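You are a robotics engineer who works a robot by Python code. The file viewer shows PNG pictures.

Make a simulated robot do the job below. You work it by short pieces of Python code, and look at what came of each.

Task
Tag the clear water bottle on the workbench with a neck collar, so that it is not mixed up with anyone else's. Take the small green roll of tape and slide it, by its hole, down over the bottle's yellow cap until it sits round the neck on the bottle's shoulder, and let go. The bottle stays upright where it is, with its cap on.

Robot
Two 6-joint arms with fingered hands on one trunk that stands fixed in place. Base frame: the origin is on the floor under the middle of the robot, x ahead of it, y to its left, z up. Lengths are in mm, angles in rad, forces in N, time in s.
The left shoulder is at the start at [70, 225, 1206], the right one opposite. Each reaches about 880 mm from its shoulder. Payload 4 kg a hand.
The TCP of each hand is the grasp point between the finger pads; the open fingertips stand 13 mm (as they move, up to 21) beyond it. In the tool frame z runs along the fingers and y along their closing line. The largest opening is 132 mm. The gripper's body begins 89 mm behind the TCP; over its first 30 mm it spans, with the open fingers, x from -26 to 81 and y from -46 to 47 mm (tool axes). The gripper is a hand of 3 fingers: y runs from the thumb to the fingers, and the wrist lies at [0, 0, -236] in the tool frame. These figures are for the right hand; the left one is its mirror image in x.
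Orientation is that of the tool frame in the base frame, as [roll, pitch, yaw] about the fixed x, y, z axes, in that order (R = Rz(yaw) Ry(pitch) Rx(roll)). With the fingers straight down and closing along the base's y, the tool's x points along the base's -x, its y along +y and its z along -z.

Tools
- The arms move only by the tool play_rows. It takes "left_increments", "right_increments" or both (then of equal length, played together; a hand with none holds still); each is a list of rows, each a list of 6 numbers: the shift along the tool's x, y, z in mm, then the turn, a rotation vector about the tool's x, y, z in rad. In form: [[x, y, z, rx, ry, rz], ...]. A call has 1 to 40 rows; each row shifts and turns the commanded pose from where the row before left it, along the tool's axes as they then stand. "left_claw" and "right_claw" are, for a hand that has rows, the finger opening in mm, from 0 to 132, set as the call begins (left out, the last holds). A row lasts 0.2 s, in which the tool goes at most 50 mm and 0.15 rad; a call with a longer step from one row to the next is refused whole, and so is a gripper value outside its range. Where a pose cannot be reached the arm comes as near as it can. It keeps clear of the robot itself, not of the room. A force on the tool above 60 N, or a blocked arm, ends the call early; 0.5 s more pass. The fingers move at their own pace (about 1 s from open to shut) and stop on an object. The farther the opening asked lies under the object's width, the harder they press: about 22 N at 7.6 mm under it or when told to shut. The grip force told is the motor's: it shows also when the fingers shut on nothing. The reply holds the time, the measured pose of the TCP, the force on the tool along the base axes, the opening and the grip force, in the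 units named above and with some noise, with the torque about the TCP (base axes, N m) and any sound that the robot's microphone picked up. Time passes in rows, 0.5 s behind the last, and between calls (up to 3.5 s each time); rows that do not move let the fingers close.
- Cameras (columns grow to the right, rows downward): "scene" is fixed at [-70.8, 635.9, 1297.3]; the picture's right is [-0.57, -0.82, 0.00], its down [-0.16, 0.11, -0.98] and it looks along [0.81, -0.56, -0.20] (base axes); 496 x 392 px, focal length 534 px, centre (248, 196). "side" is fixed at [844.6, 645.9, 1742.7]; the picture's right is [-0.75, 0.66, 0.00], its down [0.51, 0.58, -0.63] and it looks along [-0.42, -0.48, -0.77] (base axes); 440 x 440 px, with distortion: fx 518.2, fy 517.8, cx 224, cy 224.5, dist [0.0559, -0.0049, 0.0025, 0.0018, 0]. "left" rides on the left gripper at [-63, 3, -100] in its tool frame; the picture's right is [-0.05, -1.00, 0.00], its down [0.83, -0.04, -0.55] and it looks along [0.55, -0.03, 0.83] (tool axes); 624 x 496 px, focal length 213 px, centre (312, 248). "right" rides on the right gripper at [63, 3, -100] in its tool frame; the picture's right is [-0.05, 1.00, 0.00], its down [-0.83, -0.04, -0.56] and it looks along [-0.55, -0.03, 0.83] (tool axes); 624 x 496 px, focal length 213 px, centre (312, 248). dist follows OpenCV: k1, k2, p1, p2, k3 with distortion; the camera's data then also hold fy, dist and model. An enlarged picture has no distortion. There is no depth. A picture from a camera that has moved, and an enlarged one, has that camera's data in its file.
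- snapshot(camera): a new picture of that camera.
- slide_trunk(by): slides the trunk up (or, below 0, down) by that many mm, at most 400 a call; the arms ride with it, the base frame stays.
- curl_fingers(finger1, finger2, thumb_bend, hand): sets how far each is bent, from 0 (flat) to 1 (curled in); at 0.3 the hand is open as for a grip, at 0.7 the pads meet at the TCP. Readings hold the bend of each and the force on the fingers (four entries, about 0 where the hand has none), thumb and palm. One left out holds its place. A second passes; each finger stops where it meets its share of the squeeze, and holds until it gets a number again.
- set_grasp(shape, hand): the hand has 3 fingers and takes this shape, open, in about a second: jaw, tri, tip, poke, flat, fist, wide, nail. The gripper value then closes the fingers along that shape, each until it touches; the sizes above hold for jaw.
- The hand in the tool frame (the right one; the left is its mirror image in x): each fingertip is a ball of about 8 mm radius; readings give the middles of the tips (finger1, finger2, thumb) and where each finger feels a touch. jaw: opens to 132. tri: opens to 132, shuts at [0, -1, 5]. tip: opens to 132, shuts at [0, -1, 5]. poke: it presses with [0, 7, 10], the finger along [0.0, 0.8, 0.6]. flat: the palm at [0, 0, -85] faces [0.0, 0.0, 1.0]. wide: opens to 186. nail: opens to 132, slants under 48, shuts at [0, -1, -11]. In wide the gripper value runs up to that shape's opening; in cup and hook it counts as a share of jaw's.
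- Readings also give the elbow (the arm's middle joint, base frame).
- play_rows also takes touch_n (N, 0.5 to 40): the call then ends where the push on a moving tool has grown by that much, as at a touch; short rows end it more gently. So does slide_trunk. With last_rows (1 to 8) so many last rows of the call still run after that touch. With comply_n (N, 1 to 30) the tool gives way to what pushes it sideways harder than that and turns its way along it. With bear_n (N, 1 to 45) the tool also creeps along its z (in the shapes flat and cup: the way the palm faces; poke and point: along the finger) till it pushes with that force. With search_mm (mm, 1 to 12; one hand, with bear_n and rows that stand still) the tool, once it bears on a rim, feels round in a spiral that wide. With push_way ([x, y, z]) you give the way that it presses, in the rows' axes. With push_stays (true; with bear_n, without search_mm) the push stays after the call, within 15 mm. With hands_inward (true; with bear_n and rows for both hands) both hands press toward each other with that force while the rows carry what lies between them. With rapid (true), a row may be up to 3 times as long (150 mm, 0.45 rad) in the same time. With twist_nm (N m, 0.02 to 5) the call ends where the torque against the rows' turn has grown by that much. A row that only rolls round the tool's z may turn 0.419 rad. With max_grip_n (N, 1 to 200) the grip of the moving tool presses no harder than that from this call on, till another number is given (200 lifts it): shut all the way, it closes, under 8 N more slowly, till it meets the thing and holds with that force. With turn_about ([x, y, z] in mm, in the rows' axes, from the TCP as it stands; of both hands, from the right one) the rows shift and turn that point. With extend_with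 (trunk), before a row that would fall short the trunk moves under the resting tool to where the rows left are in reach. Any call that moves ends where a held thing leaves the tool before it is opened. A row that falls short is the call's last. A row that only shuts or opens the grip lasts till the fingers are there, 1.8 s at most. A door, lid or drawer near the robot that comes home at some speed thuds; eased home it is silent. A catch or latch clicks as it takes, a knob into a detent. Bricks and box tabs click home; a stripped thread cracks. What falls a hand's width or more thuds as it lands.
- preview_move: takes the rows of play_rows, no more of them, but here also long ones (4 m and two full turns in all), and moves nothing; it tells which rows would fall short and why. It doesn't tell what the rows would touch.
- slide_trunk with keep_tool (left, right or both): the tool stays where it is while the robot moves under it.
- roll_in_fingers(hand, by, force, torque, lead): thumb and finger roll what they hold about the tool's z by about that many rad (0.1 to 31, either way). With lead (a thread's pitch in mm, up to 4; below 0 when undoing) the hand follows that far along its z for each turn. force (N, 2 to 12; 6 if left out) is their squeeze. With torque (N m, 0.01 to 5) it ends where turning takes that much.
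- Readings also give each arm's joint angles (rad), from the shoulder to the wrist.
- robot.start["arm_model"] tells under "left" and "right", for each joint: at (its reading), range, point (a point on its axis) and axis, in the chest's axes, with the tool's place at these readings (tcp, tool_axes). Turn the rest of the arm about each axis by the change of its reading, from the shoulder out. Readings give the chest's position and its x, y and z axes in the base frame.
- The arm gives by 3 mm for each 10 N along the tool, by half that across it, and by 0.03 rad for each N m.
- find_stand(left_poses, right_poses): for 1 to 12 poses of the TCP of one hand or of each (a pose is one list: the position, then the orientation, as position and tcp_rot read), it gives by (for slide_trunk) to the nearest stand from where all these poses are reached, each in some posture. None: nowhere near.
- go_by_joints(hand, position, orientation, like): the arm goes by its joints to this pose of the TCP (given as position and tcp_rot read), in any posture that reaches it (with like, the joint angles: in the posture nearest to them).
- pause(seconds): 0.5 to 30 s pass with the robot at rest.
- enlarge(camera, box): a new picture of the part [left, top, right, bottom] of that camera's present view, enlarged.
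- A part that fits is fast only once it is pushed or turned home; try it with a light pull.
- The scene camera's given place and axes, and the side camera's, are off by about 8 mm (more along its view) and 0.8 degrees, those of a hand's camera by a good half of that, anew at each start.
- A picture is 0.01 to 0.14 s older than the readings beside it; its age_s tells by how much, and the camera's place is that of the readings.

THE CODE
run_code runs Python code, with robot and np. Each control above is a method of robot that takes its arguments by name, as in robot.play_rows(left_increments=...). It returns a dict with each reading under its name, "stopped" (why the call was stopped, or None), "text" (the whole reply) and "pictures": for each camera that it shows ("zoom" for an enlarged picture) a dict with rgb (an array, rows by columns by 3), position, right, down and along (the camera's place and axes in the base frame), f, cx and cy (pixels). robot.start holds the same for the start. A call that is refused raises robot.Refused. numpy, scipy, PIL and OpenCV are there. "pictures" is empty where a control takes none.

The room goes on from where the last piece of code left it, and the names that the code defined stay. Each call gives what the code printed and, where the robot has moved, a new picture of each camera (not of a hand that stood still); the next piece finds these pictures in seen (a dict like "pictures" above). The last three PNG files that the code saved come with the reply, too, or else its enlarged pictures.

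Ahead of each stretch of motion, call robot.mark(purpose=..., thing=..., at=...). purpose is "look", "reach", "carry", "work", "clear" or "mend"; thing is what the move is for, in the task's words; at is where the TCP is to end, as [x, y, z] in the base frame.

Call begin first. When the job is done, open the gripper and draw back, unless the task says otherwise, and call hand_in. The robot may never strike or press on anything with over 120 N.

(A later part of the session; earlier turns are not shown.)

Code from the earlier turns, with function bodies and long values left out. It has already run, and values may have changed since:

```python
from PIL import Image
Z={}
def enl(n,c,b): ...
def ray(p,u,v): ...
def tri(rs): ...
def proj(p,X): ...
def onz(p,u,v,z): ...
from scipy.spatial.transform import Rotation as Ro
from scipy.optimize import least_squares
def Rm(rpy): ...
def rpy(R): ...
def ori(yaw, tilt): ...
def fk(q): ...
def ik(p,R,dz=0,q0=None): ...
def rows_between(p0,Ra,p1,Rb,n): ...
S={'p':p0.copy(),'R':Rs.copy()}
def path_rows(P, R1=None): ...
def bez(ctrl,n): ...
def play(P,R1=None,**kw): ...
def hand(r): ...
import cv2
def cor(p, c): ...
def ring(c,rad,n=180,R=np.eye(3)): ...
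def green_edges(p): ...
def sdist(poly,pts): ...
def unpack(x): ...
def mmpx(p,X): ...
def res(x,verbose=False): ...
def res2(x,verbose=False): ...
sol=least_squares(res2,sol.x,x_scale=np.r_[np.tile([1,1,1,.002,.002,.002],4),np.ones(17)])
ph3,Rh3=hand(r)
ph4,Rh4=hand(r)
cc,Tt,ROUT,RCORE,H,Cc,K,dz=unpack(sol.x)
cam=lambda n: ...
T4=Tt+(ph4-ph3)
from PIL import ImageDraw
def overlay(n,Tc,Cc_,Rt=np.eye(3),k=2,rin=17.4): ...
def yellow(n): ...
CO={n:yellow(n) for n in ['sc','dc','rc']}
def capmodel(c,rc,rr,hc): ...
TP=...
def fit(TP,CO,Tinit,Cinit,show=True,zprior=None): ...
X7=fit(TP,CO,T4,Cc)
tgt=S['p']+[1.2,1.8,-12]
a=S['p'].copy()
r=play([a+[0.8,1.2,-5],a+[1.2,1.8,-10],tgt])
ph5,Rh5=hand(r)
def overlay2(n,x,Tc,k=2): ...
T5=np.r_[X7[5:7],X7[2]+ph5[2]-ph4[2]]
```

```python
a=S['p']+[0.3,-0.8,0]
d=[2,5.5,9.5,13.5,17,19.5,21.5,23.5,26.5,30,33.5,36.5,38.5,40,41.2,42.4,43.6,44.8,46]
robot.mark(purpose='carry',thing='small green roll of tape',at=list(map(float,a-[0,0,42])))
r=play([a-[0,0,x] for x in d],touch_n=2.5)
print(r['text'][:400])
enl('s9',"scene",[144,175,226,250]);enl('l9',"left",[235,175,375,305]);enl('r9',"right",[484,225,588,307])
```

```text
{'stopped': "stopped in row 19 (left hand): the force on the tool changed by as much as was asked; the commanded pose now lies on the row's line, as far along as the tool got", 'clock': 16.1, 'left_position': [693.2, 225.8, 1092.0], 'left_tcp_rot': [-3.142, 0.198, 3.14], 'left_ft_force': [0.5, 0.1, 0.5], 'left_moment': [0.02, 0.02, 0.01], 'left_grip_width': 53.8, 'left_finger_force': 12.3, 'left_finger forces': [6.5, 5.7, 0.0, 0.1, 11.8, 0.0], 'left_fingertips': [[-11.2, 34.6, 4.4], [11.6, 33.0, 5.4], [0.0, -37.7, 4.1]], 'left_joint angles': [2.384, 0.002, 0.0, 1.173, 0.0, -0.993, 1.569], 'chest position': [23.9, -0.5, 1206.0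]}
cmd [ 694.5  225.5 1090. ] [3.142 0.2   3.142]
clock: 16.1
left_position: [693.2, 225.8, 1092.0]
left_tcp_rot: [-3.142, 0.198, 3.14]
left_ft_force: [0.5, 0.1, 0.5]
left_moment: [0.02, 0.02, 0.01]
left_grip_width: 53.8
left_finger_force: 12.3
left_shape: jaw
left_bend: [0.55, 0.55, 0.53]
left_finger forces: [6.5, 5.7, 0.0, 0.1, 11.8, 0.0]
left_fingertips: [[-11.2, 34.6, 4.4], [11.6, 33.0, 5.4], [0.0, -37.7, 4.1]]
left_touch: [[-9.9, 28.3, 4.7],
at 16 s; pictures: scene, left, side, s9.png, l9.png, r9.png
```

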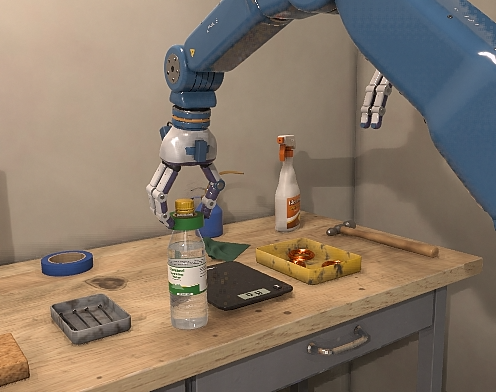

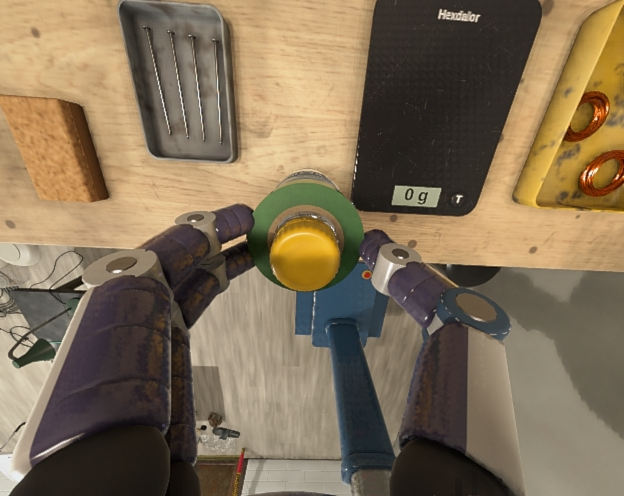

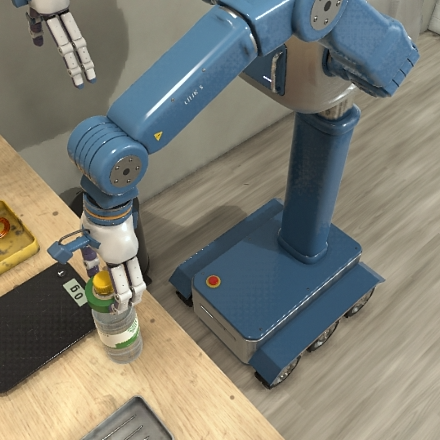

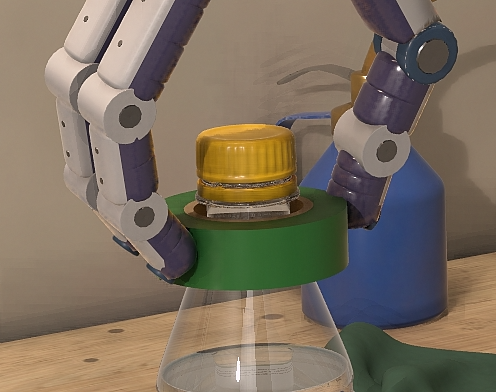

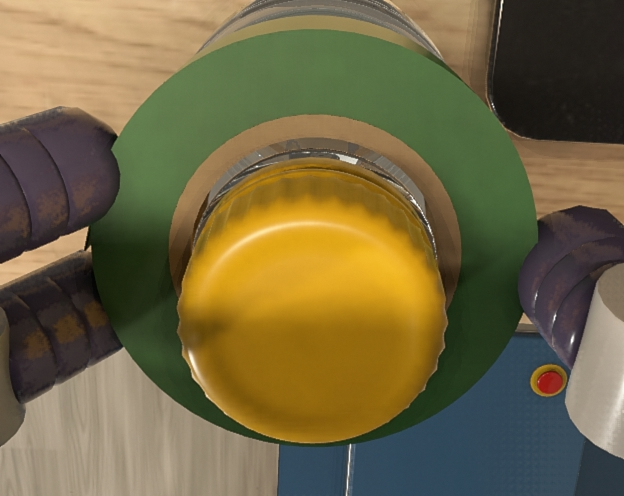

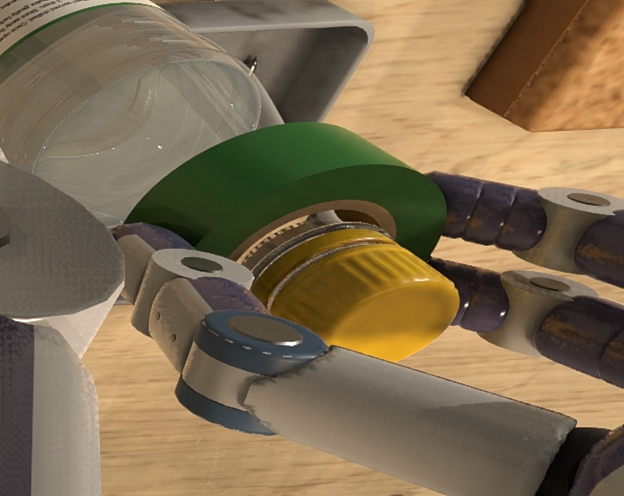

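```python
S['p']=np.array([694.3,225.5,1090.8])
tgt=[610,250,1230]
robot.mark(purpose='clear',thing='small green roll of tape',at=tgt)
r=play([S['p'].copy()],left_claw=95)
if r['stopped'] is None and r['left_grip_width']>80:
    a=S['p'].copy()
    r=play(bez([a,a+[0,0,80],[680,228,1205],tgt],7))
enl('s10',"scene",[110,185,270,340]);enl('d10',"side",[62,255,176,375]);enl('s11',"scene",[144,190,226,255])
```

```text
{'stopped': None, 'clock': 17.5, 'left_position': [693.4, 225.8, 1091.8], 'left_tcp_rot': [-3.142, 0.198, 3.14], 'left_ft_force': [-0.4, 0.1, -0.4], 'left_moment': [-0.03, 0.01, 0.01], 'left_grip_width': 95.3, 'left_finger_force': 0.1, 'left_finger forces': [0.0, 0.0, 0.0, 0.1, 0.0, 0.0], 'left_fingertips': [[-11.8, 56.2, 6.5], [12.2, 54.7, 5.1], [0.0, -57.1, 4.0]], 'left_joint angles': [2.384, 0.002, 0.0, 1.173, 0.0, -0.993, 1.571], 'chest position': [24.0, -0.4, 1206.0]}
cmd [ 694.3  225.5 1090.8] [3.142 0.2   3.142]
{'stopped': None, 'clock': 19.9, 'left_position': [608.6, 250.0, 1231.0], 'left_tcp_rot': [-3.142, 0.2, 3.14], 'left_ft_force': [-0.5, -0.1, -0.3], 'left_moment': [-0.02, -0.04, 0.01], 'left_grip_width': 95.5, 'left_finger_force': 0.0, 'left_finger forces': [0.0, 0.0, 0.1, 0.0, 0.0, 0.0], 'left_fingertips': [[-11.8, 56.2, 6.5], [12.2, 54.7, 5.1], [0.0, -57.1, 4.0]], 'left_joint angles': [2.768, 0.059, 0.0, 1.36, -0.052, -1.19, 1.557], 'chest position': [23.6, -0.3, 1206.0]}
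cmd [ 610.  250. 1230.] [3.142 0.2   3.142]
at 20 s; pictures: scene, left, side, s10.png, d10.png, s11.png
```

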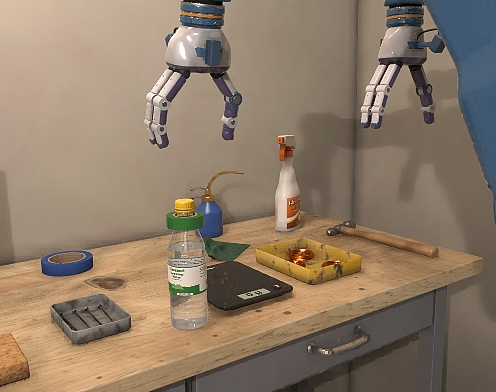

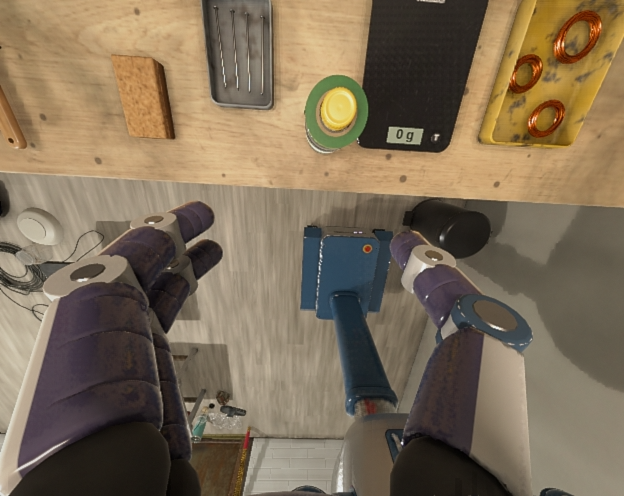

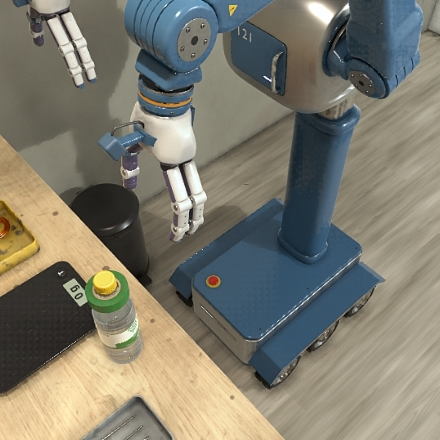

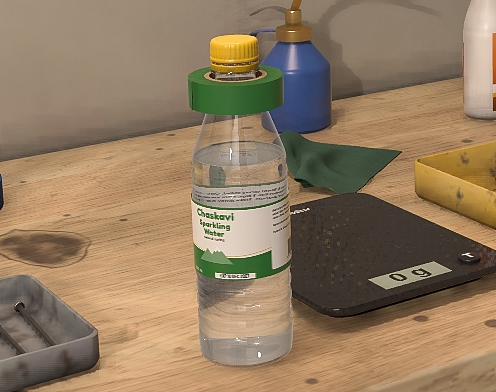

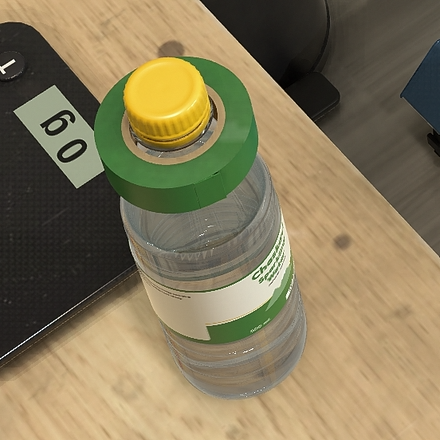

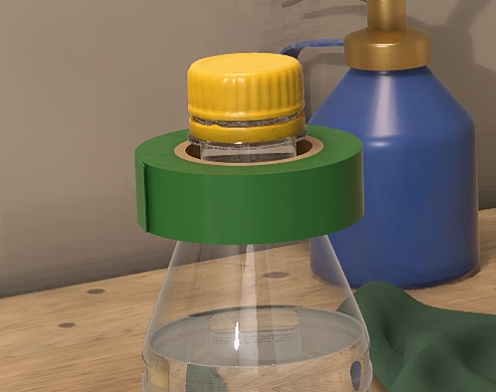

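Request:
hand_in()

```text
Handed in.
```

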